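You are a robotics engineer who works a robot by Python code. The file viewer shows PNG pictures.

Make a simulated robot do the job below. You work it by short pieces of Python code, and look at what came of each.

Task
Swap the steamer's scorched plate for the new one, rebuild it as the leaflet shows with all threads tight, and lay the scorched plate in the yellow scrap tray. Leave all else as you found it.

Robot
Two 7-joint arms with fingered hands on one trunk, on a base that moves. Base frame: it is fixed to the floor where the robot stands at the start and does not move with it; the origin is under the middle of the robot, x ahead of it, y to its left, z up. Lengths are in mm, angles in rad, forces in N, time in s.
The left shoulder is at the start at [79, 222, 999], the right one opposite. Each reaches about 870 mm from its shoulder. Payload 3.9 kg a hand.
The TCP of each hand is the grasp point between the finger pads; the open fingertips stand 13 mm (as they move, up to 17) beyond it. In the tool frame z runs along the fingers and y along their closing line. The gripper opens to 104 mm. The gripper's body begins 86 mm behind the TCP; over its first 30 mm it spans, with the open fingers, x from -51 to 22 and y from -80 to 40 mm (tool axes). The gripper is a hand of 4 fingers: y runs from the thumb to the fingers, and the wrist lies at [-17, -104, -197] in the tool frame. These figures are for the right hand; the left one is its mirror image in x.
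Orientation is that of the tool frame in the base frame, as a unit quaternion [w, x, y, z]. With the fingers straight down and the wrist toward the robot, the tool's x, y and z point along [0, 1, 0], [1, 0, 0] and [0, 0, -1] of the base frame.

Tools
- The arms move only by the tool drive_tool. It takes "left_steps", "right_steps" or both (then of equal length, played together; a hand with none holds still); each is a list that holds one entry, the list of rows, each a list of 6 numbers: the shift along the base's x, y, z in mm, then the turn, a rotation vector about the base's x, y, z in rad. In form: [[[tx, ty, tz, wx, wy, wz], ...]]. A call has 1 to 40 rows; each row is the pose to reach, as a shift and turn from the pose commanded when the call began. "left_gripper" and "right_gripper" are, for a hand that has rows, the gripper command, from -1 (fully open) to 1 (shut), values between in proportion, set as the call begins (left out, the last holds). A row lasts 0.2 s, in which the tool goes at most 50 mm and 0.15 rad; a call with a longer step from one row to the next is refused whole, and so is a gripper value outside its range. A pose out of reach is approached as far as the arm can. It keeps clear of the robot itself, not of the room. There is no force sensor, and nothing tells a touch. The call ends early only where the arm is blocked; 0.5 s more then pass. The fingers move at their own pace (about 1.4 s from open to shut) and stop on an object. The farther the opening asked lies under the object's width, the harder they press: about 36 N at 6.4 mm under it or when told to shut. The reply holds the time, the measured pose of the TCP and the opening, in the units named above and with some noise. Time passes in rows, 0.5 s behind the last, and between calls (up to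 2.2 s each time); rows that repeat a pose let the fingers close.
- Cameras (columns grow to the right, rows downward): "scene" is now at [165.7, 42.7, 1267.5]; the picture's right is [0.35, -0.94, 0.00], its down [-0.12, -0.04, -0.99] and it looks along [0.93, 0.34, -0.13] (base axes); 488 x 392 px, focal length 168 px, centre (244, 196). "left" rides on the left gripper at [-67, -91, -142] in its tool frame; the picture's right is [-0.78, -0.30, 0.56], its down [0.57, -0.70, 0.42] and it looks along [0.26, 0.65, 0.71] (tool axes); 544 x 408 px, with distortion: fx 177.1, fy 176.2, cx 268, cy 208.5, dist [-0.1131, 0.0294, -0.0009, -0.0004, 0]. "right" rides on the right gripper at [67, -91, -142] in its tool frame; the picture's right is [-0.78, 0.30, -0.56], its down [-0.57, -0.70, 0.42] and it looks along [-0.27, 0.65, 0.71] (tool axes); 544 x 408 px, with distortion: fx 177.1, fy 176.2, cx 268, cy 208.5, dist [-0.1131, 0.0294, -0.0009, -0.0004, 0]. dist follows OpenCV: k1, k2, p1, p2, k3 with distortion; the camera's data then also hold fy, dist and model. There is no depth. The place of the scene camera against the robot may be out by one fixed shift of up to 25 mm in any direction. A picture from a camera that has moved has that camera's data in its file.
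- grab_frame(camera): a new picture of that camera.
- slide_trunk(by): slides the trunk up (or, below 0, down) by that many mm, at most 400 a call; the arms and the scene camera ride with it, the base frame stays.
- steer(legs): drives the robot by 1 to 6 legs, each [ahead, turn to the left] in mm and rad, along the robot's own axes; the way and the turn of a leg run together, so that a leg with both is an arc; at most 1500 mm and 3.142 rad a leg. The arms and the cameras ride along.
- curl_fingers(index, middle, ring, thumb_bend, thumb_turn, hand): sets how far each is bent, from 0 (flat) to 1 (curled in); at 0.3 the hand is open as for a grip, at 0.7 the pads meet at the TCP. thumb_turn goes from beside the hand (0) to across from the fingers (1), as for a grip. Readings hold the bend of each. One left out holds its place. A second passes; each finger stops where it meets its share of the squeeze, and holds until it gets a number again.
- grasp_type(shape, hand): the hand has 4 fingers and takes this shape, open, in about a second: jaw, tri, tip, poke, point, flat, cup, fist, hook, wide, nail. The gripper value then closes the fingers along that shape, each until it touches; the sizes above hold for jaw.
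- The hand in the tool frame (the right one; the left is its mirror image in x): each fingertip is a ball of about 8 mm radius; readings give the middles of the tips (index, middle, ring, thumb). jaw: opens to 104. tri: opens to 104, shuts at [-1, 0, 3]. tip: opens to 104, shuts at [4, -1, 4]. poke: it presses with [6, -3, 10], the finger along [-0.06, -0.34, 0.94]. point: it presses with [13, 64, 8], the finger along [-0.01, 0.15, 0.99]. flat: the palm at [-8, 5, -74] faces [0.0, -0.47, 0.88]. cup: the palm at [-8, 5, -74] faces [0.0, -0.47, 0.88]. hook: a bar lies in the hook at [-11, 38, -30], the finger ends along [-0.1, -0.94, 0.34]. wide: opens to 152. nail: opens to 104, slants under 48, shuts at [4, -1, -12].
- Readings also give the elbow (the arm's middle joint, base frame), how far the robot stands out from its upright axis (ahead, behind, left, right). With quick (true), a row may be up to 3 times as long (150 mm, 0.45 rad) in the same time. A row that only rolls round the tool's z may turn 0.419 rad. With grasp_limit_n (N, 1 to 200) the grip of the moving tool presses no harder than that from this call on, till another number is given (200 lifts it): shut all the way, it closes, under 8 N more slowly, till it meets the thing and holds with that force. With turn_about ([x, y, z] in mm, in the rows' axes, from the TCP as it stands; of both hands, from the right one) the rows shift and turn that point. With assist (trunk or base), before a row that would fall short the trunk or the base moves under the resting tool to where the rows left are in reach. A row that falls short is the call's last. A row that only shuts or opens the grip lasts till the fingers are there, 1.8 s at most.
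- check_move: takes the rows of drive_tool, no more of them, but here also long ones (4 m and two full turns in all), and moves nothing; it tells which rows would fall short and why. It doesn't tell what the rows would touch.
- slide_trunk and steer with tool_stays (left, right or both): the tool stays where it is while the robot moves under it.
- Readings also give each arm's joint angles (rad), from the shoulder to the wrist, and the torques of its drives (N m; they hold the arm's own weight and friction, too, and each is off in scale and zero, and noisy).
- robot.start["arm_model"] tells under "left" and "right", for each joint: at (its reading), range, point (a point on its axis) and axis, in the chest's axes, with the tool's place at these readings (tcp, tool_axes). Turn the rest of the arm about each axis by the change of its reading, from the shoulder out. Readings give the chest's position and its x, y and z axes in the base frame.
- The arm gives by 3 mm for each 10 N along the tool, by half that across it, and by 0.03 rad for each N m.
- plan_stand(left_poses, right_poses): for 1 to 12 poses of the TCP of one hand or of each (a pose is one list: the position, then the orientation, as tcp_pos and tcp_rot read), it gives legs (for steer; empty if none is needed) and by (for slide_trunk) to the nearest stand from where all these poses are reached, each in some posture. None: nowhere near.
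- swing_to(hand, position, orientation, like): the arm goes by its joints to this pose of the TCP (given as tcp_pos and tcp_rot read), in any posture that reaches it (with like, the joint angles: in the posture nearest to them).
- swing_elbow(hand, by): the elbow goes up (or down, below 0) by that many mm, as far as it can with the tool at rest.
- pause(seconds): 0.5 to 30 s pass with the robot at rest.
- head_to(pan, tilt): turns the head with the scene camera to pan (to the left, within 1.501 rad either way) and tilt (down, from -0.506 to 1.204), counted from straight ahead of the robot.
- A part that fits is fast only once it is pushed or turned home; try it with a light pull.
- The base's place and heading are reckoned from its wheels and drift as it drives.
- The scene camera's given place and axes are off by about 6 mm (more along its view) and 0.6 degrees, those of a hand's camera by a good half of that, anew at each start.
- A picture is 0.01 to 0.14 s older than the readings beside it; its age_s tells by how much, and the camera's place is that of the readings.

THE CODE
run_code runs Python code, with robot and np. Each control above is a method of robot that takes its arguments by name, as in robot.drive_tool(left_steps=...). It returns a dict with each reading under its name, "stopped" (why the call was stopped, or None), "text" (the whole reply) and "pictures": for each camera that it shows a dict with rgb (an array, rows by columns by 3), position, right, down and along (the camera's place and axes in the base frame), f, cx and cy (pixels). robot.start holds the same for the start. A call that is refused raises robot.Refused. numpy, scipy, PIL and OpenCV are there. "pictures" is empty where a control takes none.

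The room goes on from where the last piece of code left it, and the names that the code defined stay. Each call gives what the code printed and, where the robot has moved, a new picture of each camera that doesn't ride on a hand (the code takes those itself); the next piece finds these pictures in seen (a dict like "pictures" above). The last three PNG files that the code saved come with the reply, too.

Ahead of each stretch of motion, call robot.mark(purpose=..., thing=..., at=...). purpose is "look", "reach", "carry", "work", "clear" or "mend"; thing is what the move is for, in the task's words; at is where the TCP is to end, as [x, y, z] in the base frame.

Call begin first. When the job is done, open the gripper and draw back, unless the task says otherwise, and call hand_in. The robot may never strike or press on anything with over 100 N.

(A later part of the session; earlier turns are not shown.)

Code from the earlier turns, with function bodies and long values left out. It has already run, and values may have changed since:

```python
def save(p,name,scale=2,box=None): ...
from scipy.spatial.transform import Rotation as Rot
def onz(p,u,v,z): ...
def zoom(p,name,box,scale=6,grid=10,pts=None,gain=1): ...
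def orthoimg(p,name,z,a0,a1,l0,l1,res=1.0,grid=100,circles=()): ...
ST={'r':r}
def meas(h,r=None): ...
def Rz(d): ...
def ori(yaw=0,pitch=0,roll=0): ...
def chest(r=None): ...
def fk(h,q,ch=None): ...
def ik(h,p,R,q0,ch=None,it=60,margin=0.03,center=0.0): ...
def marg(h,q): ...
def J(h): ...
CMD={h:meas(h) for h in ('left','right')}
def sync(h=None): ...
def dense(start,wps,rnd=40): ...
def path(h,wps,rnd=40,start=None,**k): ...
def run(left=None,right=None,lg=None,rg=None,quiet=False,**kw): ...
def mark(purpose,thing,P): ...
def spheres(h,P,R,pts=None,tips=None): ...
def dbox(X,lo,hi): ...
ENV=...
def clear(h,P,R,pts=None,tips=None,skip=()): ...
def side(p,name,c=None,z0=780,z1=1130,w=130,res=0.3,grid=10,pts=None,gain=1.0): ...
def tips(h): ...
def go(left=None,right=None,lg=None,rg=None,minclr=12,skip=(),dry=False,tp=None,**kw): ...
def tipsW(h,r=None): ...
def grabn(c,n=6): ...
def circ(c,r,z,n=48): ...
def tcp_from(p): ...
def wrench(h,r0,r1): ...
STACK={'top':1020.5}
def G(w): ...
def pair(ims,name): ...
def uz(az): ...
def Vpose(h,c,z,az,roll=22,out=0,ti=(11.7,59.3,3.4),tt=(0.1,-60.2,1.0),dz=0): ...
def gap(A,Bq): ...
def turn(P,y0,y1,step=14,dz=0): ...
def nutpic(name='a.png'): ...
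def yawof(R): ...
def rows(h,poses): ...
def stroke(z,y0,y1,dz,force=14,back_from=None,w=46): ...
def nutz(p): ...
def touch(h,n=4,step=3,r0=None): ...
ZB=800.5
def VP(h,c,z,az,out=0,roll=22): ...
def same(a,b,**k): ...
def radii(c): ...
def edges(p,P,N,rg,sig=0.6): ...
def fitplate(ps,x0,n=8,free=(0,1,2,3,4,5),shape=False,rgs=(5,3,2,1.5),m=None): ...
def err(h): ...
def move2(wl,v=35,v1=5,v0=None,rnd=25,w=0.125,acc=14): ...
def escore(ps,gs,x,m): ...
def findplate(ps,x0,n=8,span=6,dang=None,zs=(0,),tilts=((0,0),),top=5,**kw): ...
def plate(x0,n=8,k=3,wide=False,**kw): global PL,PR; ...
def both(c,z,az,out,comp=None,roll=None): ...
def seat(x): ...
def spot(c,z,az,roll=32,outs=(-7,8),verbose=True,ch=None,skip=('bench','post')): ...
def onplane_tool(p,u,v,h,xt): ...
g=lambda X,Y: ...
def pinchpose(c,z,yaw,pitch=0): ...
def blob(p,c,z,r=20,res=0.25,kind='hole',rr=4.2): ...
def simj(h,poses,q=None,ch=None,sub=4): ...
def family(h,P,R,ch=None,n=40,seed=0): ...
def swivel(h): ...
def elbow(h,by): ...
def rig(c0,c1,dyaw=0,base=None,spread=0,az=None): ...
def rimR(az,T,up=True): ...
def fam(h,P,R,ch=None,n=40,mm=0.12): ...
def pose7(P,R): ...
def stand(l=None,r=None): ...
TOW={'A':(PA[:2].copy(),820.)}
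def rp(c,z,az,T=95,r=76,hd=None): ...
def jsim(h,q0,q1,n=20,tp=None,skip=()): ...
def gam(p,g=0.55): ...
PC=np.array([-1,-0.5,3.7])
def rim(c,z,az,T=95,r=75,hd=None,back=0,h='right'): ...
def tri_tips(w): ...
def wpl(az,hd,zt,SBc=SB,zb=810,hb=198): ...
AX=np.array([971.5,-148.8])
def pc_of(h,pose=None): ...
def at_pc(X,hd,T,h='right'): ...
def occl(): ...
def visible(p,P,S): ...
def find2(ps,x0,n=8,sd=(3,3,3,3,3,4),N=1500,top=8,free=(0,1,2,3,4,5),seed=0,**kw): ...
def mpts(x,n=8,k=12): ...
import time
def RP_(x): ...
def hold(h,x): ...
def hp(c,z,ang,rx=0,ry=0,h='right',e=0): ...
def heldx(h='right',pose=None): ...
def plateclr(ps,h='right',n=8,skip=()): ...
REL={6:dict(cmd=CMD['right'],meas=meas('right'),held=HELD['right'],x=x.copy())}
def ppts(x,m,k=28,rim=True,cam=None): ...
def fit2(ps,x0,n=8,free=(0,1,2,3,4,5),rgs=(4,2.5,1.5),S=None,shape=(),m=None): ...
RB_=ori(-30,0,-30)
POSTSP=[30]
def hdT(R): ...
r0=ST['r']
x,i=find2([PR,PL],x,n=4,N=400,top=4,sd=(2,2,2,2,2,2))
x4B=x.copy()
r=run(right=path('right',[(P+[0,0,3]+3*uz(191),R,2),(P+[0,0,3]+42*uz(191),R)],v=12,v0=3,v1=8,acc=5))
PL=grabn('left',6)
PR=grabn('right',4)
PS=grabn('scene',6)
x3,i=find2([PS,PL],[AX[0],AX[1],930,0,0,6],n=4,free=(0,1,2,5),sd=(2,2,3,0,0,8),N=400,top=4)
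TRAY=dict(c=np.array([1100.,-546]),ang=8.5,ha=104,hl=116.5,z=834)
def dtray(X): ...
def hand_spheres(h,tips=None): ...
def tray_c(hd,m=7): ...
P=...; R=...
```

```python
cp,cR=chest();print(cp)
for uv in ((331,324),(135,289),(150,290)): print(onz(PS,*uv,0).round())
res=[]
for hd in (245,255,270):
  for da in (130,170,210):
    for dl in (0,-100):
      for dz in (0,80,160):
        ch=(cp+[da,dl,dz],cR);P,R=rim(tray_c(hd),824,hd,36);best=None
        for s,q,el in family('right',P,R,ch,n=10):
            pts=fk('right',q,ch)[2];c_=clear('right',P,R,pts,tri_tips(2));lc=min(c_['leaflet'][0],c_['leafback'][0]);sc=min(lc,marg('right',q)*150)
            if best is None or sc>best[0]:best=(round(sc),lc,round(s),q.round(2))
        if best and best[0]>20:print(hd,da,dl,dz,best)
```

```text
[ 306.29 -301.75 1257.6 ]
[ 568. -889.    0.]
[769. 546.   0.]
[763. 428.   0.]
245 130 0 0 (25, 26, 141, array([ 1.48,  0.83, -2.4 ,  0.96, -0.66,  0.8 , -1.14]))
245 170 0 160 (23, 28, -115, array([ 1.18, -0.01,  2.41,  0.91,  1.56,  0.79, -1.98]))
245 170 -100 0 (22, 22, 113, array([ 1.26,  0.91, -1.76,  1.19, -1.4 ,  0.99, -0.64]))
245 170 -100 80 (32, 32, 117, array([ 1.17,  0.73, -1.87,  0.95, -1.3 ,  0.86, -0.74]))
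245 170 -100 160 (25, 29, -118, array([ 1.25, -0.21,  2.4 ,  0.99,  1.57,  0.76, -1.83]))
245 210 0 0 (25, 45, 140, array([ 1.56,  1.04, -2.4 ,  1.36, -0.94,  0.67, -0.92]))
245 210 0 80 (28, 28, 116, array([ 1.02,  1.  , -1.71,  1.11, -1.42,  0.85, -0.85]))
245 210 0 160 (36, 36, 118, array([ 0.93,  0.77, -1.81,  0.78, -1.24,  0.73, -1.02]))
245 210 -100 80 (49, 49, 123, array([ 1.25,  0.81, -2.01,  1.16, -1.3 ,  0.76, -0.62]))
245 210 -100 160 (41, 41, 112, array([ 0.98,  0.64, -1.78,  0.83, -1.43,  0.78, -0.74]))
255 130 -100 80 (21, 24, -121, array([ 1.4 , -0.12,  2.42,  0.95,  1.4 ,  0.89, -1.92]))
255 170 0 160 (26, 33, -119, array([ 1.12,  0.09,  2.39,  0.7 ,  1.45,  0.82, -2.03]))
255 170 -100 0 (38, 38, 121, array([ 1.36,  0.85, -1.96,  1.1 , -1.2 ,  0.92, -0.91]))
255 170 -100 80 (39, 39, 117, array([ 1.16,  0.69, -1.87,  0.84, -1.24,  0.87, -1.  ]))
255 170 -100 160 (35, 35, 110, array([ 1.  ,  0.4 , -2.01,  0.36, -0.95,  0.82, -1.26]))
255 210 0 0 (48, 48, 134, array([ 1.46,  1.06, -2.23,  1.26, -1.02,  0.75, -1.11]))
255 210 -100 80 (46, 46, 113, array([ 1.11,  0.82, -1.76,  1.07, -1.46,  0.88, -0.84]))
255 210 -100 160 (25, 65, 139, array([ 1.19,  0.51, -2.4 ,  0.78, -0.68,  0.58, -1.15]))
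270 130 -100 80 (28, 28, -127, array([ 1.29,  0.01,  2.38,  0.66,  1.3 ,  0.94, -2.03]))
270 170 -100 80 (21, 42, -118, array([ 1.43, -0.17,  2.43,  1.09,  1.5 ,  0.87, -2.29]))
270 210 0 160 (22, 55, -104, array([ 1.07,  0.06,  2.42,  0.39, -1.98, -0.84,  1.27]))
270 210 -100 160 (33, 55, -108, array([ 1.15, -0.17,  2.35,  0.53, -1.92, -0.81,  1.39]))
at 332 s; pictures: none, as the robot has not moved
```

```python
def sweep(h,P,R,ch,seeds):
    out=[]
    for q0 in seeds:
        q,e,pts=ik(h,P,R,np.array(q0,float),ch,it=40,margin=0.12)
        if e<0.5: out.append((q,pts))
    return out
seeds=[[1.3,.6,-1.8,1.2,.7,-.9,-1.9],[1.6,.6,-2.2,1.0,1.2,-.7,-2.0],[1.2,.8,-2.3,1.0,1.5,-.6,-2.6],[1.7,.4,-2.0,1.2,1.8,-1.2,-1.5],[1.0,.5,-1.5,.9,1.0,-1.0,-2.2]]
t0=time.time();res=[]
for hd in (125,137,230,240,250,265):
  for (ba,bl,bh) in [(a_,l_,h_) for a_ in (420,470,520) for l_ in ((0,-100,-200,-302) if hd<180 else (-302,-400,-500)) for h_ in (0,25)]:
    for dz in (0,90,170):
        ch=(np.array([ba,bl,1257.+dz]),Rz(bh));P,R=rim(tray_c(hd),836,hd,46);best=None
        if np.linalg.norm(P+R@[-17,-104,-197]-ch[0]-ch[1]@[80,-222,10])>650: continue
        for q,pts in sweep('right',P,R,ch,seeds):
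            if q[5]>-0.2: continue
            c_=clear('right',P,R,pts,tri_tips(2));lc=min(c_['leaflet'][0],c_['leafback'][0]);sc=min(lc,marg('right',q)*200)
            if best is None or sc>best[0]:best=(round(sc),lc,c_['tray'][0],q.round(2))
        if best and best[0]>14:print(hd,ba,bl,bh,dz,best)
print(time.time()-t0)
```

```text
9,  1.7 ,  1.19, -0.64, -0.7 ]))
125 470 -302 25 170 (37, 37, 0, array([ 0.67,  1.03, -1.54,  1.41,  1.  , -0.81, -0.91]))
125 520 0 0 0 (28, 28, 0, array([ 1.53,  1.21, -2.34,  1.57,  1.67, -0.59, -1.59]))
125 520 0 0 90 (36, 36, 0, array([ 1.3 ,  1.  , -2.31,  1.32,  1.73, -0.47, -1.61]))
125 520 0 0 170 (36, 36, 0, array([ 1.04,  0.78, -2.17,  0.92,  1.89, -0.46, -1.81]))
125 520 0 25 0 (33, 33, 0, array([ 0.8 ,  1.89, -1.82,  1.78,  1.51, -0.52, -1.59]))
125 520 0 25 90 (37, 37, 0, array([ 0.78,  1.61, -1.98,  1.55,  1.48, -0.34, -1.48]))
125 520 0 25 170 (37, 37, 0, array([ 0.68,  1.32, -2.02,  1.24,  1.7 , -0.23, -1.59]))
125 520 -100 0 0 (34, 34, 0, array([ 1.61,  1.11, -2.37,  1.74,  1.49, -0.62, -1.23]))
125 520 -100 0 90 (37, 37, 0, array([ 1.33,  0.96, -2.25,  1.5 ,  1.4 , -0.55, -1.19]))
125 520 -100 0 170 (37, 37, 0, array([ 1.08,  0.79, -2.12,  1.18,  1.42, -0.52, -1.29]))
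125 520 -100 25 0 (33, 33, 0, array([ 0.81,  1.86, -1.74,  1.99,  1.22, -0.65, -1.2 ]))
125 520 -100 25 90 (37, 37, 0, array([ 0.69,  1.6 , -1.78,  1.75,  1.08, -0.51, -1.06]))
125 520 -100 25 170 (37, 37, 0, array([ 0.63,  1.35, -1.84,  1.47,  1.05, -0.39, -0.99]))
125 520 -200 0 0 (37, 37, 0, array([ 1.66,  0.93, -2.34,  1.8 ,  1.43, -0.66, -0.96]))
125 520 -200 0 90 (37, 37, 0, array([ 1.29,  0.86, -2.11,  1.57,  1.25, -0.71, -0.97]))
125 520 -200 0 170 (37, 37, 0, array([ 1.11,  0.67, -2.09,  1.26,  1.26, -0.62, -1.03]))
125 520 -200 25 0 (34, 34, 0, array([ 0.8 ,  1.73, -1.62,  2.1 ,  1.09, -0.83, -0.95]))
125 520 -200 25 90 (37, 37, 0, array([ 0.68,  1.5 , -1.65,  1.86,  0.95, -0.71, -0.85]))
125 520 -200 25 170 (37, 37, 0, array([ 0.6 ,  1.27, -1.68,  1.58,  0.9 , -0.61, -0.82]))
125 520 -302 0 0 (37, 37, 0, array([ 1.55,  0.8 , -2.1 ,  1.77,  1.38, -0.86, -0.82]))
125 520 -302 0 90 (37, 37, 0, array([ 1.31,  0.66, -2.05,  1.53,  1.25, -0.82, -0.83]))
125 520 -302 0 170 (37, 37, 0, array([ 1.13,  0.48, -2.05,  1.21,  1.25, -0.73, -0.91]))
125 520 -302 25 0 (37, 37, 0, array([ 1.46,  1.45, -2.27,  2.11,  1.09, -0.79, -0.63]))
125 520 -302 25 90 (37, 37, 0, array([ 0.7 ,  1.31, -1.55,  1.87,  0.91, -0.92, -0.73]))
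125 520 -302 25 170 (37, 37, 0, array([ 0.62,  1.1 , -1.58,  1.59,  0.85, -0.82, -0.73]))
137 420 0 25 90 (18, 18, 6, array([ 0.89,  1.37, -2.02,  1.11,  2.15, -0.45, -2.28]))
137 420 -100 25 90 (24, 24, 6, array([ 1.23,  1.31, -2.43,  1.42,  1.8 , -0.3 , -1.68]))
137 420 -100 25 170 (24, 24, 6, array([ 0.89,  1.11, -2.15,  1.08,  1.93, -0.32, -1.85]))
137 420 -200 25 0 (16, 16, 6, array([ 1.49,  1.52, -2.36,  1.8 ,  1.4 , -0.6 , -1.32]))
137 420 -200 25 90 (24, 24, 6, array([ 1.26,  1.27, -2.34,  1.57,  1.37, -0.41, -1.2 ]))
137 420 -200 25 170 (24, 24, 6, array([ 1.08,  1.01, -2.37,  1.27,  1.54, -0.27, -1.24]))
137 420 -302 25 0 (23, 23, 6, array([ 1.62,  1.28, -2.44,  1.84,  1.39, -0.61, -1.05]))
137 420 -302 25 90 (24, 24, 6, array([ 1.25,  1.15, -2.21,  1.61,  1.27, -0.57, -1.  ]))
137 420 -302 25 170 (24, 24, 6, array([ 1.07,  0.94, -2.18,  1.32,  1.32, -0.47, -1.03]))
137 470 0 25 0 (16, 16, 6, array([ 1.39,  1.77, -2.44,  1.62,  1.77, -0.45, -2.  ]))
137 470 0 25 90 (24, 24, 6, array([ 1.01,  1.48, -2.25,  1.37,  2.  , -0.28, -2.09]))
137 470 0 25 170 (24, 24, 6, array([ 0.6 ,  1.25, -1.82,  1.03,  2.01, -0.34, -2.2 ]))
137 470 -100 0 90 (16, 16, 6, array([ 1.35,  0.89, -2.29,  1.36,  1.61, -0.49, -1.58]))
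137 470 -100 0 170 (16, 16, 6, array([ 1.12,  0.68, -2.22,  0.99,  1.76, -0.46, -1.76]))
137 470 -100 25 0 (15, 15, 6, array([ 1.47,  1.76, -2.45,  1.86,  1.34, -0.53, -1.5 ]))
137 470 -100 25 90 (24, 24, 6, array([ 1.2 ,  1.45, -2.45,  1.63,  1.25, -0.26, -1.24]))
137 470 -100 25 170 (24, 24, 6, array([ 0.76,  1.29, -2.  ,  1.35,  1.28, -0.29, -1.35]))
137 470 -200 0 90 (20, 20, 6, array([ 1.41,  0.75, -2.3 ,  1.45,  1.46, -0.54, -1.27]))
137 470 -200 0 170 (20, 20, 6, array([ 1.2 ,  0.56, -2.27,  1.11,  1.56, -0.48, -1.38]))
137 470 -200 25 0 (20, 20, 6, array([ 1.51,  1.64, -2.43,  1.98,  1.17, -0.61, -1.15]))
137 470 -200 25 90 (24, 24, 6, array([ 1.25,  1.37, -2.39,  1.75,  1.03, -0.41, -0.91]))
137 470 -200 25 170 (24, 24, 6, array([ 0.67,  1.24, -1.75,  1.48,  1.  , -0.53, -1.11]))
137 470 -302 0 0 (18, 18, 6, array([ 1.64,  0.73, -2.23,  1.68,  1.5 , -0.72, -1.1 ]))
137 470 -302 0 90 (22, 22, 6, array([ 1.44,  0.56, -2.26,  1.43,  1.46, -0.62, -1.09]))
137 470 -302 0 170 (20, 20, 6, array([ 1.23,  0.39, -2.25,  1.09,  1.51, -0.57, -1.21]))
137 470 -302 25 0 (24, 24, 6, array([ 1.48,  1.45, -2.3 ,  2.03,  1.14, -0.73, -0.91]))
137 470 -302 25 90 (24, 24, 6, array([ 1.25,  1.23, -2.26,  1.79,  1.02, -0.58, -0.77]))
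137 470 -302 25 170 (24, 24, 6, array([ 1.06,  1.02, -2.23,  1.51,  1.  , -0.47, -0.72]))
137 520 0 0 90 (21, 21, 6, array([ 1.32,  1.06, -2.37,  1.39,  1.68, -0.38, -1.79]))
137 520 0 0 170 (22, 22, 6, array([ 1.06,  0.85, -2.24,  1.03,  1.87, -0.36, -1.98]))
137 520 0 25 0 (17, 17, 6, array([ 0.74,  1.94, -1.81,  1.82,  1.52, -0.44, -1.83]))
137 520 0 25 90 (23, 23, 6, array([ 0.34,  1.67, -1.51,  1.59,  1.39, -0.35, -1.71]))
137 520 0 25 170 (24, 24, 6, array([ 0.4 ,  1.4 , -1.66,  1.29,  1.47, -0.25, -1.76]))
137 520 -100 0 0 (16, 16, 6, array([ 1.62,  1.19, -2.42,  1.82,  1.38, -0.56, -1.39]))
137 520 -100 0 90 (24, 24, 6, array([ 1.41,  0.98, -2.42,  1.58,  1.31, -0.41, -1.27]))
137 520 -100 0 170 (24, 24, 6, array([ 1.13,  0.83, -2.26,  1.28,  1.33, -0.39, -1.36]))
137 520 -100 25 0 (17, 17, 6, array([ 1.42,  1.91, -2.45,  2.01,  1.12, -0.54, -1.37]))
137 520 -100 25 90 (24, 24, 6, array([ 0.71,  1.65, -1.88,  1.79,  0.95, -0.41, -1.15]))
137 520 -100 25 170 (24, 24, 6, array([ 0.63,  1.39, -1.94,  1.5 ,  0.84, -0.28, -0.98]))
137 520 -200 0 0 (22, 22, 6, array([ 1.67,  1.01, -2.39,  1.89,  1.29, -0.62, -1.09]))
137 520 -200 0 90 (24, 24, 6, array([ 1.46,  0.83, -2.41,  1.66,  1.19, -0.49, -0.98]))
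137 520 -200 0 170 (24, 24, 6, array([ 1.13,  0.74, -2.17,  1.37,  1.14, -0.54, -1.1 ]))
137 520 -200 25 0 (23, 23, 6, array([ 1.47,  1.76, -2.45,  2.14,  0.96, -0.65, -1.03]))
137 520 -200 25 90 (24, 24, 6, array([ 0.69,  1.56, -1.75,  1.91,  0.83, -0.62, -0.96]))
137 520 -200 25 170 (24, 24, 6, array([ 0.61,  1.32, -1.77,  1.63,  0.76, -0.53, -0.89]))
137 520 -302 0 0 (24, 24, 6, array([ 1.7 ,  0.78, -2.32,  1.88,  1.33, -0.68, -0.89]))
137 520 -302 0 90 (24, 24, 6, array([ 1.32,  0.74, -2.11,  1.64,  1.14, -0.76, -0.93]))
137 520 -302 0 170 (24, 24, 6, array([ 1.15,  0.56, -2.11,  1.34,  1.12, -0.67, -0.97]))
137 520 -302 25 0 (24, 24, 6, array([ 1.48,  1.52, -2.36,  2.18,  0.95, -0.75, -0.76]))
137 520 -302 25 90 (24, 24, 6, array([ 0.71,  1.38, -1.64,  1.95,  0.81, -0.85, -0.84]))
137 520 -302 25 170 (24, 24, 6, array([ 0.63,  1.17, -1.67,  1.67,  0.75, -0.74, -0.82]))
240 470 -500 25 0 (28, 28, -1, array([ 1.32,  1.48, -2.07,  2.03,  1.27, -0.59, -2.83]))
240 470 -500 25 90 (33, 33, -1, array([ 1.2 ,  1.24, -2.16,  1.79,  1.13, -0.39, -2.67]))
240 470 -500 25 170 (33, 33, -1, array([ 1.1 ,  0.99, -2.27,  1.5 ,  1.05, -0.2 , -2.51]))
240 520 -400 25 90 (33, 33, -1, array([ 1.13,  1.48, -2.27,  1.9 ,  0.86, -0.26, -2.62]))
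240 520 -400 25 170 (33, 33, -1, array([ 0.63,  1.31, -1.76,  1.65,  0.93, -0.33, -2.81]))
240 520 -500 0 0 (33, 33, -1, array([ 1.78,  0.69, -2.4 ,  1.86,  1.56, -0.36, -2.78]))
240 520 -500 0 90 (33, 33, -1, array([ 1.52,  0.57, -2.37,  1.63,  1.39, -0.32, -2.7 ]))
240 520 -500 0 170 (26, 33, -1, array([ 1.22,  0.5 , -2.19,  1.34,  1.36, -0.4 , -2.87]))
240 520 -500 25 0 (33, 33, -1, array([ 1.26,  1.56, -2.07,  2.18,  1.04, -0.61, -2.65]))
240 520 -500 25 90 (33, 33, -1, array([ 1.12,  1.32, -2.13,  1.93,  0.82, -0.43, -2.44]))
240 520 -500 25 170 (33, 33, -1, array([ 0.98,  1.09, -2.15,  1.64,  0.69, -0.3 , -2.27]))
250 520 -500 25 0 (24, 56, 7, array([ 1.59,  1.46, -2.45,  2.11,  1.19, -0.44, -2.88]))
250 520 -500 25 90 (56, 56, 7, array([ 1.23,  1.28, -2.26,  1.87,  0.99, -0.34, -2.72]))
250 520 -500 25 170 (24, 56, 7, array([ 0.83,  1.14, -1.89,  1.61,  1.  , -0.39, -2.88]))
44.64154887199402
at 332 s; pictures: none, as the robot has not moved
```

```python
PCL=np.array([1.,0,3.7]);cL=np.array([971.8,-148.3]);az3=222;hd3=210
Pg=np.r_[cL,946.5]-RB_@PCL
Dl=dense(CMD['left'],[(Pg+[-8,70,118],RB_,30),(Pg+[0,0,112],RB_,15),(Pg,RB_)],40)
P,R=CMD['right']
Dr=dense(CMD['right'],[(P+[0,0,50],R,40),rim(AX,945,az3,84,r=72,hd=hd3-6,back=130)+(40,),rim(AX,933,az3,84,r=72,hd=hd3,back=55)],40)
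pl,pr=same(Dl,Dr,v=36,v0=8,v1=5)
print([float(gap(spheres('left',*a,tips=tri_tips(36)),spheres('right',*b,tips=tri_tips(12)))) for a,b in zip(pl,pr)])
mark('reach','brass spacer',pl[-1][0])
POSTSP[0]=0
go(left=pl,right=pr,lg=G(36),rg=G(14),tp={'left':tri_tips(36),'right':tri_tips(14)},minclr=2,grasp_limit_n=10)
PL=grabn('left',4);PR=grabn('right',4)
print(find2([PL],[972,-148,928,0,0,6],n=4,free=(0,1,2,5),sd=(2,2,2,0,0,2),N=200,top=3));x3,i=find2([PR],x3,n=4,free=(0,1,2,5),sd=(2,2,2,0,0,2),N=200,top=3);print(x3,i)
T=tipsW('left')[[0,1,3]];print(T)
zoom(gam(PL,.7),'b.png',(230,200,320,290),9,pts=np.r_[circ(cL,9,957,20),circ(cL,9,928,20)])
side(gam(PR,.7),'c.png',c=AX,z0=910,z1=1050,w=70,res=0.16,pts=T)
```

```text
[373.0, 359.0, 332.0, 303.0, 264.0, 221.0, 180.0, 141.0, 116.0, 104.0]
sim left 10 err 0.0 margin 0.77 q [ 0.77  0.74 -0.59  1.3   1.54 -1.05 -0.03] elbow [ 594.   76. 1127.] {'stack': (4, 6, 9), 'post': (15, 18, 6)}
sim right 10 err 0.0 margin 0.3 q [ 0.93  0.64 -1.53  1.89  0.11 -0.97 -1.75] elbow [ 620. -637. 1125.] {'leaflet': (30, 5, 9), 'pot': (67, 6, 9), 'stack': (34, 6, 9), 'pileB': (30, 0, 0), 'sp3': (66, 17, 8)}
left t 334.2 P [ 971.69 -147.94  949.2 ] dP [-0.61 -0.49 -1.  ] dR [ 0.14 -0.02 -0.1 ] open 35.9 q [ 0.8   0.79 -0.67  1.3   1.61 -1.   -0.04] tq [18.95  6.75  9.66  5.11 -0.36  0.38  0.06]
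right t 334.2 P [ 870.34 -227.86  932.6 ] dP [ 2.71 -0.65 -0.29] dR [-0.02  0.17 -0.28] open 13.3 q [ 1.2   0.66 -1.79  1.88  0.13 -0.89 -1.47] tq [14.17  3.22  7.61  3.76 -1.06 -0.13 -0.03]
(array([ 970.46, -147.46,  926.97,    0.  ,    0.  ,    5.91]), {'med': 0.27, 'n': 145, 'good': 106, 'spread': np.float64(0.4)})
[ 971.88 -148.37  930.82    0.      0.      6.07] {'med': 0.22, 'n': 174, 'good': 138, 'spread': np.float64(0.2)}
[[ 989.08 -169.38  950.33]
 [ 998.05 -154.68  939.75]
 [ 948.45 -136.78  946.34]]
at 334 s; pictures: scene, b.png, c.png
```

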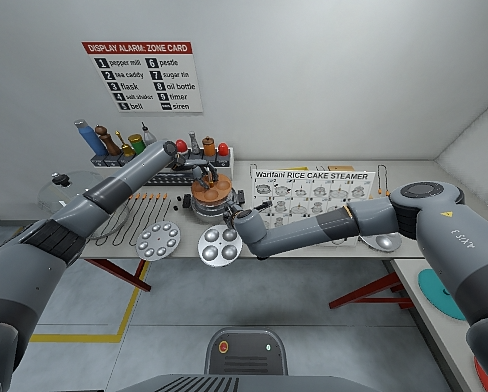

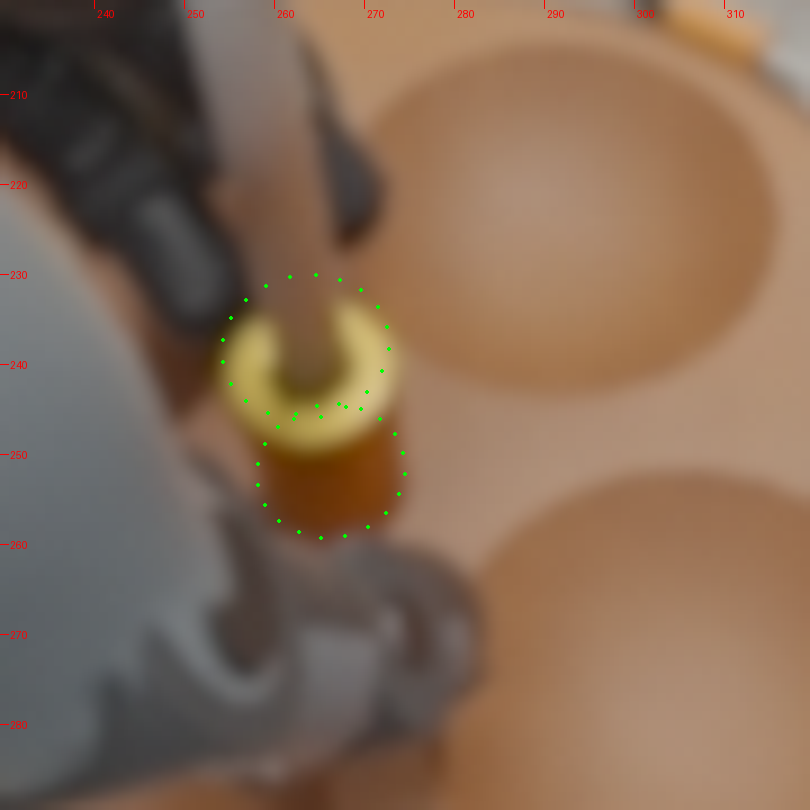

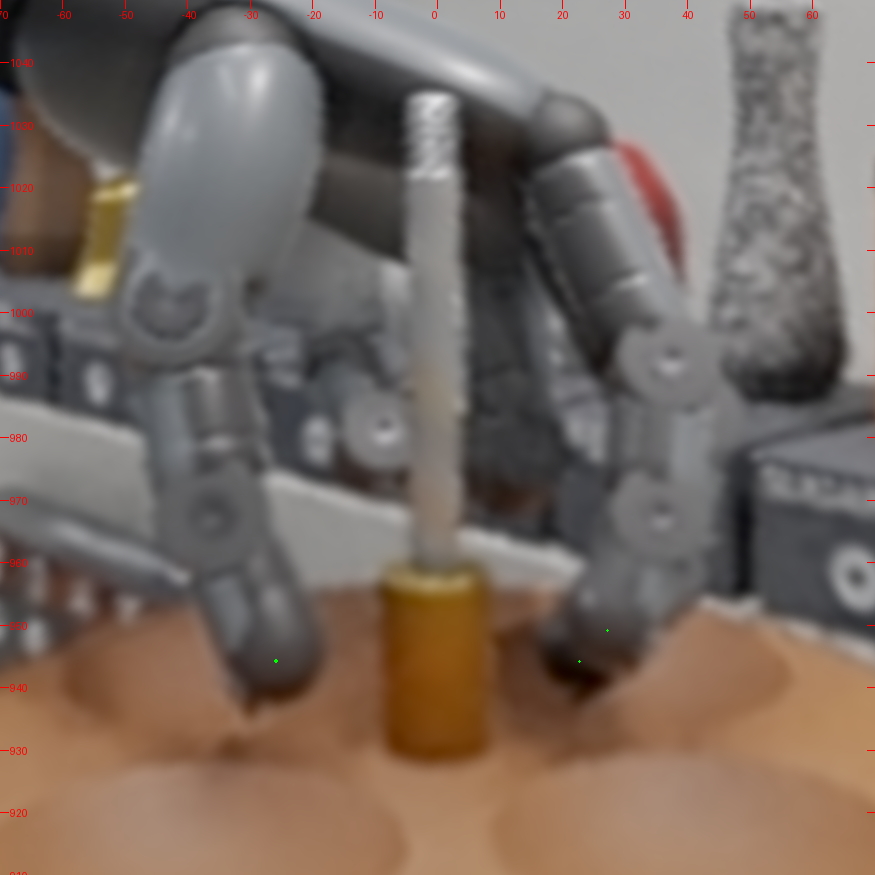

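```python
P,R=CMD['left']
r=run(left=[(P+[0.3,0,-0.3],R)]*6,lg=1,grasp_limit_n=10);print(tips('left')[[0,1,3]].ravel(),tipsW('left')[[0,1,3]])
dzb=(meas('left')[0]+RB_@PCL)[2]-928.5;print(dzb)
for c in ((890,25),(897,38),(885,0),(880,-25),(870,-40)):
    o=[]
    for yaw in (-30,-50,-70,-90):
        R=ori(yaw,0,-30);Pp=np.r_[c,801.5+dzb]-R@PCL;q,e,pts=ik('left',Pp,R,J('left'),center=.1);cl=clear('left',Pp,R,pts,tri_tips(36),skip=('bench',));k=min(cl,key=lambda k:cl[k][0]);o.append((yaw,round(e),round(marg('left',q),2),k,cl[k][0]))
    print(c,o)
```

```text
left t 336.9 P [ 973.49 -148.32  947.9 ] dP [ 0.9  -0.87 -2.  ] dR [ 0.14 -0.02 -0.1 ] open 9.5 q [ 0.8   0.78 -0.67  1.29  1.61 -1.   -0.04] tq [18.64  7.78  9.78  4.97 -0.43  0.23  0.07]
[  8.2   9.1   4.  -10.9  10.2   3.8   0.7 -17.6   3.9] [[ 976.8  -160.76  948.51]
 [ 986.1  -146.89  939.17]
 [ 956.98 -141.7   944.88]]
15.695706005997408
(890, 25) [(-30, 0, 0.92, 'pileA', -1), (-50, 1, 0.37, 'sp', 3), (-70, 44, 0.03, 'pot', -1), (-90, 70, 0.03, 'pot', -10)]
(897, 38) [(-30, 0, 0.88, 'sp', -2), (-50, 20, 0.03, 'sp', 2), (-70, 55, 0.03, 'sp', 4), (-90, 80, 0.03, 'pot', -1)]
(885, 0) [(-30, 0, 0.98, 'pot', -5), (-50, 0, 0.64, 'pot', -11), (-70, 32, 0.03, 'pot', -14), (-90, 58, 0.03, 'pot', -17)]
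(880, -25) [(-30, 0, 1.03, 'pot', -10), (-50, 0, 0.7, 'pot', -19), (-70, 19, 0.05, 'pot', -18), (-90, 47, 0.03, 'pot', -17)]
(870, -40) [(-30, 0, 1.07, 'pot', -10), (-50, 0, 0.74, 'pot', -17), (-70, 0, 0.38, 'pot', -15), (-90, 35, 0.03, 'stack', -21)]
at 337 s; pictures: scene
```

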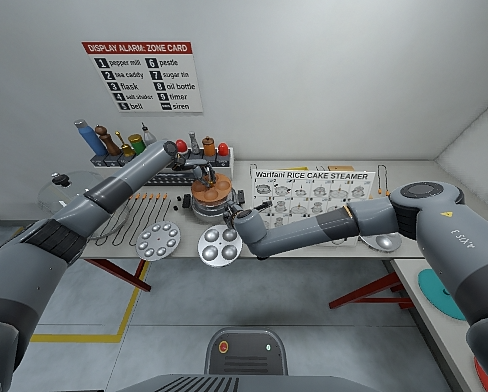

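```python
P,R=CMD['left'];BR=dict(cmd=CMD['left'],meas=meas('left'),tips=tips('left'),dzb=dzb)
n0=[(P+[0,0,z],R) for z in (3,9,18,30,46,64,82,100)]
pl=n0+path('left',[(P+[0,0,124],R,12),(np.array([935.,10,1050]),R)],start=n0[-1],v0=18,v1=8,v=32)
e=err('right');c3=x3[:2];Pq,Rq=rim(c3,933,az3,84,r=71,hd=hd3,back=27)
pr=[CMD['right']]*(len(pl)-4)+path('right',[(Pq-e,Rq)],n=4,v=9,v0=6,v1=4)
mark('carry','brass spacer',pl[-1][0])
go(left=pl,right=pr,tp={'left':tips('left'),'right':tri_tips(14)},minclr=2,skip=('post',));print(tips('left')[[0,1,3]].ravel())
PL=grabn('left',4);PR=grabn('right',4);x3,i=find2([PR,PL],x3,n=4,free=(0,1,2,5),sd=(2,2,2,0,0,2),N=200,top=3);print(x3,i,fit2([PR],x3,4,free=(0,1,2,5)))
T=tipsW('right')[[0,1,3]];print(T,np.linalg.norm(T[:,:2]-x3[:2],axis=1))
zoom(PR,'c.png',(135,170,315,335),6,pts=np.r_[mpts(x3,4),T],gain=1.1);zoom(gam(PL,.7),'b.png',(230,200,320,290),9)
```

```text
sim left 15 err 0.0 margin 0.68 q [ 0.7   1.04 -0.34  1.34  1.78 -1.33 -0.17] elbow [ 551.  144. 1174.] {'stack': (7, 6, 0)}
sim right 15 err 0.0 margin 0.62 q [ 0.99  0.58 -1.55  1.79  0.16 -0.93 -1.74] elbow [ 634. -618. 1134.] {'leaflet': (30, 5, 0), 'leafback': (53, 32, 14), 'pot': (58, 8, 14), 'stack': (7, 6, 14), 'pileB': (46, 11, 0), 'sp3': (66, 17, 0)}
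left t 340.8 P [ 934.39   12.3  1049.3 ] dP [-0.61  2.3  -0.7 ] dR [ 0.01 -0.06 -0.16] open 8.8 q [ 0.73  1.1  -0.44  1.34  1.86 -1.27 -0.19] tq [17.57 10.31 10.23  3.88  0.05  0.22  0.06]
right t 340.8 P [ 892.42 -212.58  930.3 ] dP [ 2.45 -1.38 -3.28] dR [-0.02  0.17 -0.28] open 13.3 q [ 1.22  0.6  -1.77  1.79  0.18 -0.86 -1.49] tq [14.84  3.22  7.98  3.16 -1.06 -0.08 -0.03]
[  8.2   9.1   4.  -11.6   9.3   4.3  -0.7 -16.4   2.9]
[ 971.04 -148.4   928.94    0.      0.      5.81] {'med': 0.28, 'n': 424, 'good': 315, 'spread': np.float64(0.1)} (array([ 972.06, -147.91,  928.63,    0.  ,    0.  ,    5.69]), {'med': 0.21, 'n': 181, 'good': 152})
[[ 897.93 -218.16  915.39]
 [ 888.48 -201.8   914.52]
 [ 896.52 -210.14  945.58]] [101.05  98.33  96.77]
at 341 s; pictures: scene, c.png, b.png
```

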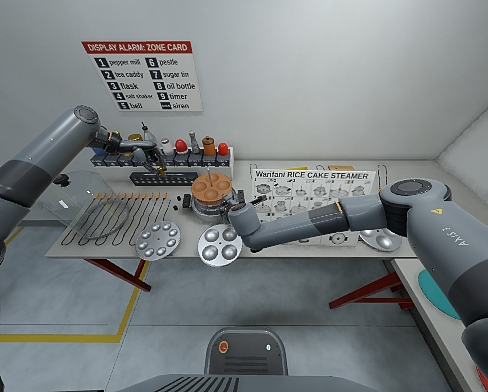

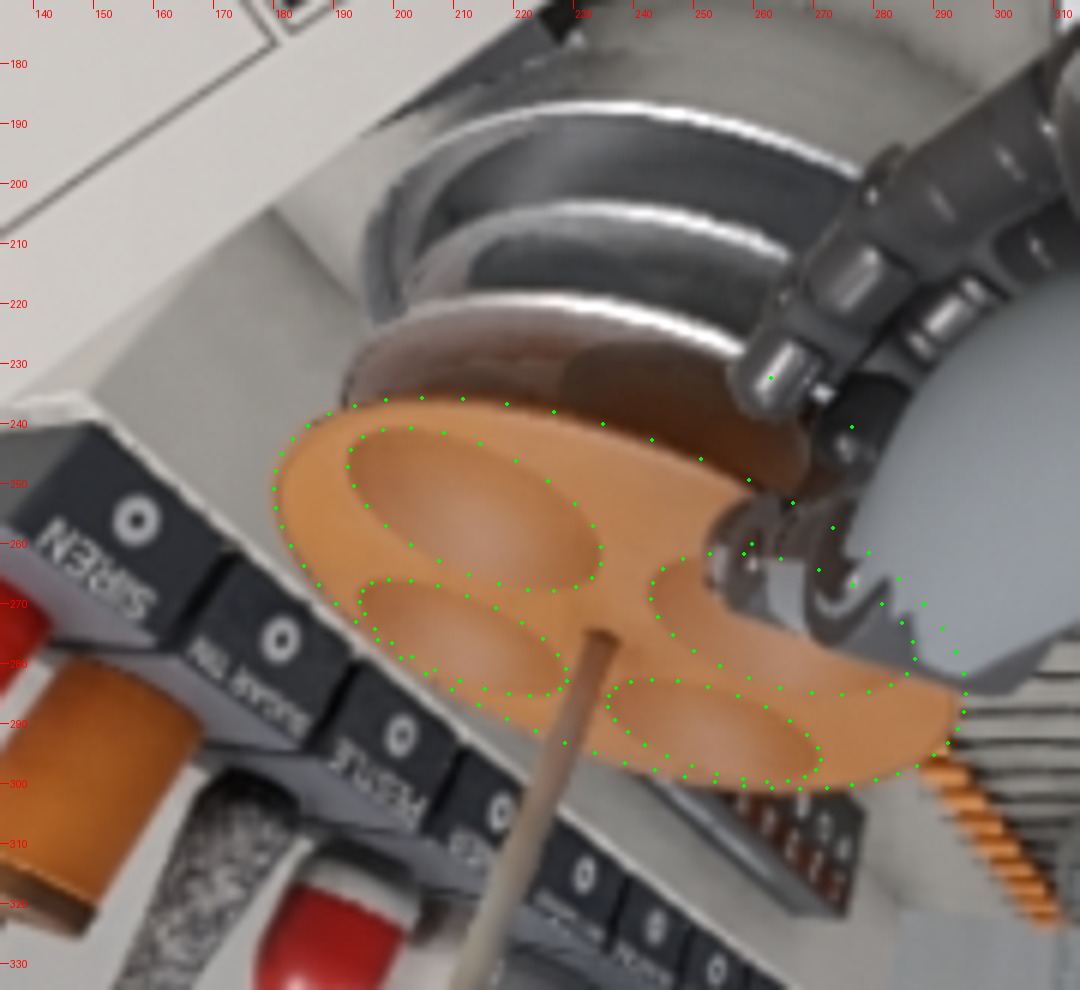

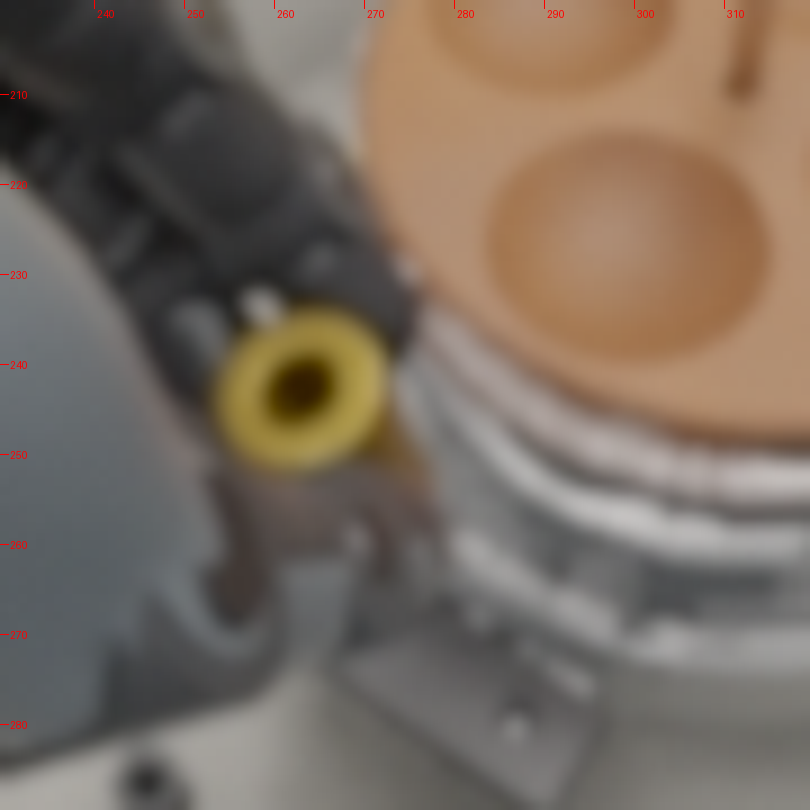

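```python
P,R=CMD['right'];r0=ST['r'];c3=np.array([971.6,-148.2]);mark('reach','scorched plate',P-29*uz(206))
pr=path('right',[(P-29.5*uz(206)+[0,0,1.5],R)],v=9,v0=5,v1=3)
r=go(right=pr,tp={'right':tri_tips(14)},minclr=-30,quiet=True);T=tipsW('right')[[0,1,3]];print(wrench('right',r0,r)[0],T,np.linalg.norm(T[:,:2]-c3,axis=1))
assert np.linalg.norm(T[:2,:2]-c3,axis=1).max()<79
r=run(rg=1,grasp_limit_n=8,quiet=True);print(tips('right')[[0,1,3]].ravel())
X=pc_of('right');mark('carry','scorched plate',X+[0,0,140])
r=run(right=path('right',[at_pc(X+[0,0,45],hd3,90)],v=9,v0=2,v1=5,acc=4),rg=1,grasp_limit_n=36);print(tips('right')[[0,1,3]].ravel(),tips('left')[[0,1,3]].ravel())
PL=grabn('left',4);PR=grabn('right',4);PS=grabn('scene',3)
x,i=find2([PL,PR],[971.5,-148,974,0,0,6],n=4,sd=(2,2,4,4,4,3),N=1000,top=5);print(x,i)
zoom(PR,'c.png',(160,170,330,330),6,pts=mpts(x,4),gain=1.1);zoom(PL,'b.png',(230,130,420,290),5,pts=mpts(x,4),gain=1.1)
```

```text
sim right 4 err 0.0 margin 0.74 q [ 1.13  0.54 -1.64  1.69  0.23 -0.85 -1.66] elbow [ 654. -596. 1163.] {'leaflet': (31, 32, 3), 'leafback': (31, 32, 3), 'pot': (51, 9, 3), 'stack': (-17, 0, 3), 'post': (54, 6, 3), 'pileB': (47, 11, 0)}
[ 1.8  1.  -0.5] [[ 923.49 -203.24  918.99]
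 [ 913.99 -186.9   918.12]
 [ 922.06 -195.22  949.18]] [73.1  69.4  68.31]
[  7.2   7.3   3.5 -11.1   7.    3.9   0.   -8.3   2.4]
right t 344.8 P [ 917.44 -199.3   978.5 ] dP [ 0.93 -1.05 -1.19] dR [-0.07  0.17  0.21] open 0.2 q [ 1.25  0.6  -1.72  1.77  0.14 -0.84 -1.48] tq [16.31  2.47  9.55  2.39 -1.58 -0.1   0.  ]
[  7.2   7.3   3.5 -11.3   6.2   3.8  -0.8  -5.    1.7] [  8.2   9.7   4.7 -11.6   9.3   4.3  -0.8 -15.5   2.3]
[ 971.71 -146.9   983.58    5.93    0.98    6.16] {'med': 0.26, 'n': 432, 'good': 337, 'spread': np.float64(0.0)}
at 345 s; pictures: scene, c.png, b.png
```

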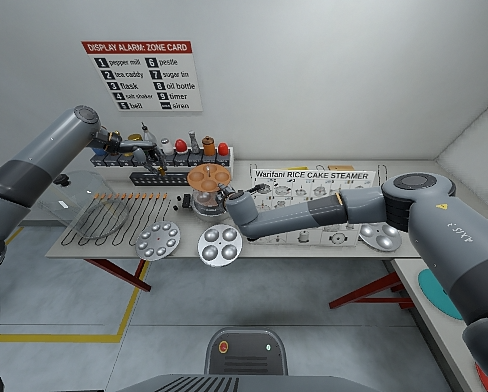

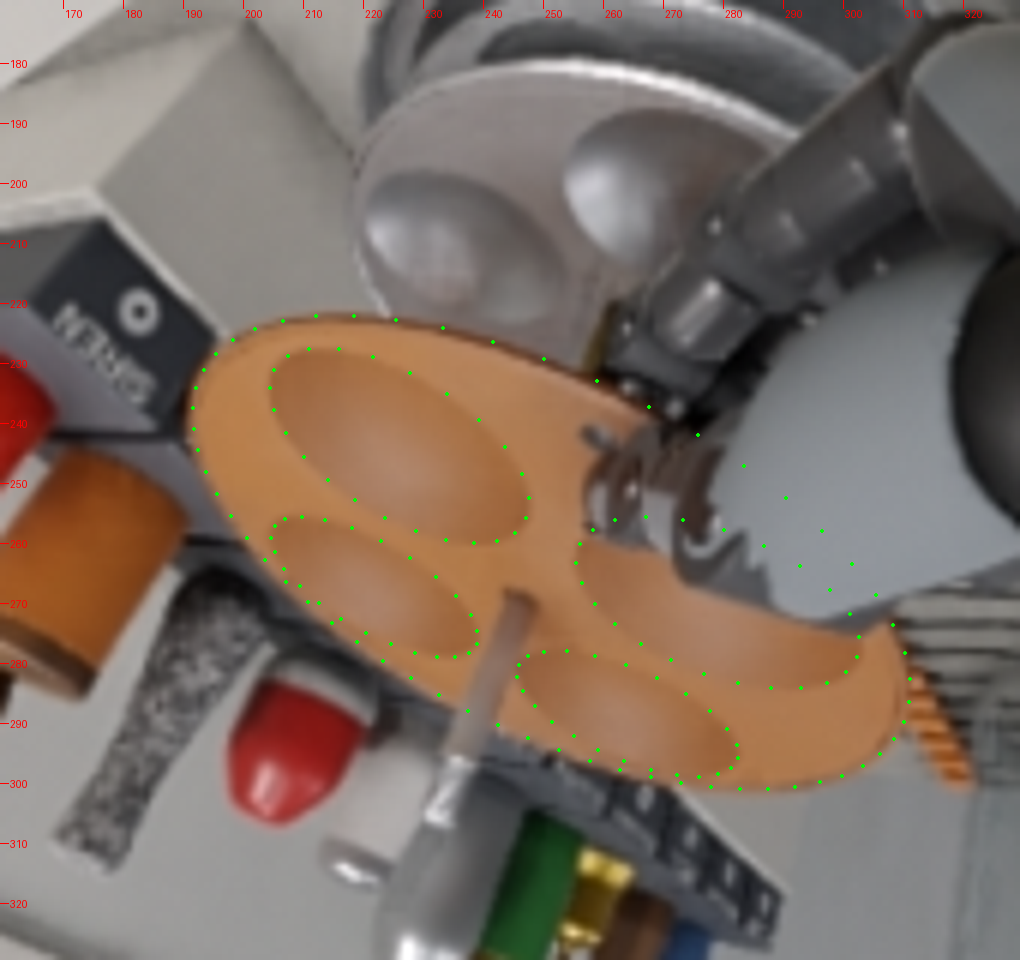

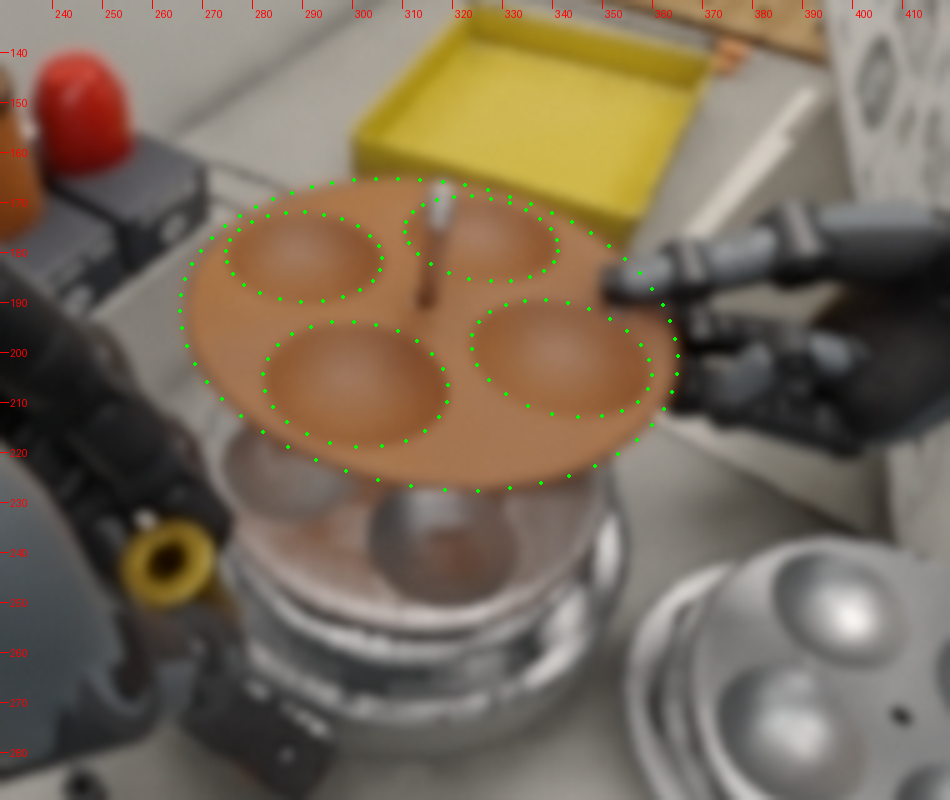

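```python
x[:2]=(971.6,-147.6);hold('right',x)
Xp=pc_of('right',meas('right'));d=Xp[:2]-x[:2];rp_=np.linalg.norm(d);azp=np.degrees(np.arctan2(d[1],d[0]))%360;print(rp_,azp)
def tiltpose(cf,az,tau,th,dz=0,floor=803.):
    "hand pose: plate (flat centre cf, pinch at azimuth az) tipped by tau about its far rim; hand pitched down by th"
    R0=hp((0,0),0,x[5]+az-azp)[1];ax=uz(az-90);R=Rot.from_rotvec(ax*np.radians(th)).as_matrix()@R0;L=rp_+87
    zz=2+L*np.sin(np.radians(tau)) if tau>=15 else np.interp(tau,[0,15],[15,2+L*np.sin(np.radians(15))])
    X=np.r_[cf[:2],floor+zz+dz]+uz(az)*(L*np.cos(np.radians(tau))-87);return X-R@PC,R
print(hdT(tiltpose((1110,-564),144,30,30)[1]),hdT(tiltpose((1110,-564),144,3,50)[1]))
chF=(np.array([490,-302,1360.]),cR)
for az in (132,138,144,150):
  for th in (48,55):
    o=[]
    for tau,t in ((30,30),(15,42),(7,th),(2,th)):
        P,R=tiltpose((1110,-564),az,tau,t);q,e,pts=ik('right',P,R,np.array([1.3,.66,-2.05,1.5,1.25,-.8,-.85]),chF,center=.1);c_=clear('right',P,R,pts,tri_tips(4));o.append((round(e),c_['tray'],min(c_['leaflet'],c_['leafback'])))
    print(az,th,np.round(hdT(R)),o)
```

```text
71.0407654661253 223.57565399518313
(128.10063535627344, 58.63155102301058) (122.49363747697012, 39.64566054486132)
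132 48 [111.  42.] [(0, (39, 15), (46, 32)), (0, (9, 15), (47, 39)), (0, (0, 15), (42, 39)), (0, (-6, 15), (34, 39))]
132 55 [108.  35.] [(0, (39, 15), (46, 32)), (0, (9, 15), (47, 39)), (0, (7, 15), (49, 39)), (0, (-1, 15), (41, 39))]
138 48 [117.  42.] [(0, (40, 16), (38, 32)), (0, (11, 15), (41, 38)), (0, (3, 15), (40, 39)), (0, (-2, 16), (32, 39))]
138 55 [114.  35.] [(0, (40, 16), (38, 32)), (0, (11, 15), (41, 38)), (0, (9, 15), (47, 39)), (0, (2, 15), (39, 39))]
144 48 [123.  42.] [(0, (41, 16), (32, 32)), (0, (15, 15), (33, 5)), (0, (8, 15), (32, 5)), (0, (-1, 16), (28, 5))]
144 55 [120.  35.] [(0, (41, 16), (32, 32)), (0, (15, 15), (33, 5)), (0, (13, 15), (38, 5)), (0, (7, 15), (35, 5))]
150 48 [129.  42.] [(0, (43, 17), (27, 32)), (0, (17, 3), (25, 5)), (0, (8, 3), (23, 5)), (0, (0, 3), (20, 5))]
150 55 [126.  35.] [(0, (43, 17), (27, 32)), (0, (17, 3), (25, 5)), (0, (14, 2), (30, 5)), (0, (6, 3), (27, 5))]
at 345 s; pictures: none, as the robot has not moved
```

```python
e=err('right');STACK['top']=900;POSTSP[0]=30;AZT=146;CT=np.array([1110.,-564])
ang0=x[5]
wp=[hp(x,1000,ang0,e=e)+(3,),hp(x,1064,ang0,e=e)+(10,),hp((950,-175),1085,ang0-22)]
pr=path('right',wp,v=24,v0=5,v1=8,acc=7,w=0.08);plateclr(pr,n=4)
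pl=path('left',[(np.array([850.,30,1050]),RB_)],n=len(pr))
go(left=pl,right=pr,dry=True)
dF=chF[0]-chest()[0];print(dF)
Qt,_=simj('right',pr);st=(pr[-1][0]+dF,pr[-1][1])
Ph,Rh=tiltpose(CT,AZT,30,30)
def trayway(st): return path('right',[hp((1125,-330),1170,ang0-50)+(60,),(Ph+[5,25,215],tiltpose(CT,AZT+4,30,18)[1],50),(Ph+[0,0,70],Rh)],start=st,v=38,v0=8,v1=8,acc=9,w=0.1)
pr2=trayway(st);Q,w=simj('right',pr2,q=Qt[-1],ch=chF);print(w,Q[::2].round(2));plateclr(pr2,n=4)
best={}
for (P,R),q in zip(pr2,Q):
    for k,v in clear('right',P,R,fk('right',q,chF)[2],tri_tips(2)).items():
        if k not in best or v<best[k]:best[k]=v
print({k:v for k,v in best.items() if v[0]<80},fk('right',Q[-1],chF)[2].round())
```

```text
plate {'post': (-2, 0)}
sim left 11 err 0.0 margin 0.71 q [ 0.32  1.2  -0.09  1.69  1.86 -1.29 -0.11] elbow [ 466.  184. 1168.] {}
sim right 11 err 0.0 margin 0.51 q [ 1.45  0.48 -1.57  1.93  0.51 -1.49 -1.41] elbow [ 683. -550. 1246.] {'leaflet': (47, 27, 0), 'leafback': (59, 32, 0), 'stack': (49, 14, 0), 'post': (58, 6, 0)}
dry ok
[185.03  -0.96 102.7 ]
0.0935580612040232 [[ 1.49  0.49 -1.61  1.94  0.54 -1.49 -1.35]
 [ 1.47  0.5  -1.61  1.97  0.56 -1.6  -1.27]
 [ 1.43  0.54 -1.6   1.99  0.6  -1.73 -1.16]
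 [ 1.38  0.61 -1.57  2.01  0.66 -1.8  -1.08]
 [ 1.31  0.74 -1.53  2.02  0.75 -1.77 -1.08]
 [ 1.24  0.86 -1.48  1.98  0.85 -1.72 -1.11]
 [ 1.16  0.88 -1.49  1.86  0.91 -1.61 -1.14]
 [ 1.09  0.83 -1.51  1.73  0.92 -1.5  -1.18]
 [ 1.06  0.8  -1.52  1.65  0.94 -1.45 -1.21]]
plate {'tray': (45, 16)}
{'leaflet': (50, 27), 'leafback': (58, 27)} [[ 560. -455. 1360.]
 [ 578. -522. 1370.]
 [ 645. -572. 1346.]
 [ 813. -667. 1278.]
 [ 878. -592. 1223.]
 [1021. -419. 1142.]
 [1029. -439. 1091.]]
at 345 s; pictures: scene
```

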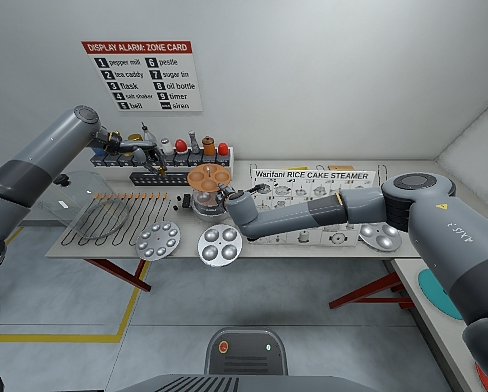

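```python
mark('carry','scorched plate',tiltpose(CT,AZT,3,53)[0])
go(left=pl,right=pr,quiet=True);print(heldx(),tips('right')[[0,1,3]].ravel())
PL=grabn('left',3);PS=grabn('scene',4);x2,i=find2([PS,PL],[AX[0],AX[1],899,0,0,51],n=4,free=(0,1,2,5),sd=(2,2,3,0,0,8),N=400,top=4);print('plate 2',x2,i)
r=robot.slide_trunk(by=100.);ST['r']=r;print(r['stopped'])
r=robot.steer(legs=[[180.,0.]]);ST['r']=r;print(r['stopped'],r['robot x, y, heading']);sync();print(chest()[0],heldx(),tips('right')[[0,1,3]].ravel(),tips('left')[[0,1,3]].ravel())
PS=grabn('scene',4);PR=grabn('right',4);PL=grabn('left',3);save(PS,'a.png',2);save(PR,'c.png',2);save(PL,'b.png',2)
```

```text
sim left 11 err 0.0 margin 0.71 q [ 0.32  1.2  -0.09  1.69  1.86 -1.29 -0.11] elbow [ 466.  184. 1168.] {}
sim right 11 err 0.0 margin 0.51 q [ 1.45  0.48 -1.57  1.93  0.51 -1.49 -1.41] elbow [ 683. -550. 1246.] {'leaflet': (47, 27, 0), 'leafback': (59, 32, 0), 'stack': (49, 14, 0), 'post': (58, 6, 0)}
[ 952.4  -173.38 1083.68    0.23    0.07  -16.01] [  7.2   7.3   3.5 -11.3   6.2   3.8  -0.8  -5.    1.7]
plate 2 [ 974.1  -152.63  893.45    0.      0.     50.73] {'med': 0.27, 'n': 249, 'good': 195, 'spread': np.float64(0.1)}
None
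None [567.3, -71.8, 0.439]
[ 487.9  -299.89 1355.5 ] [1132.32 -170.06 1184.36    0.24    0.09  -15.64] [  7.2   7.3   3.5 -11.3   6.2   3.8  -0.4  -4.6   2.1] [  8.2   9.7   4.7 -10.5   8.9   3.8  -1.  -15.9   2.9]
at 352 s; pictures: scene, a.png, c.png, b.png
```

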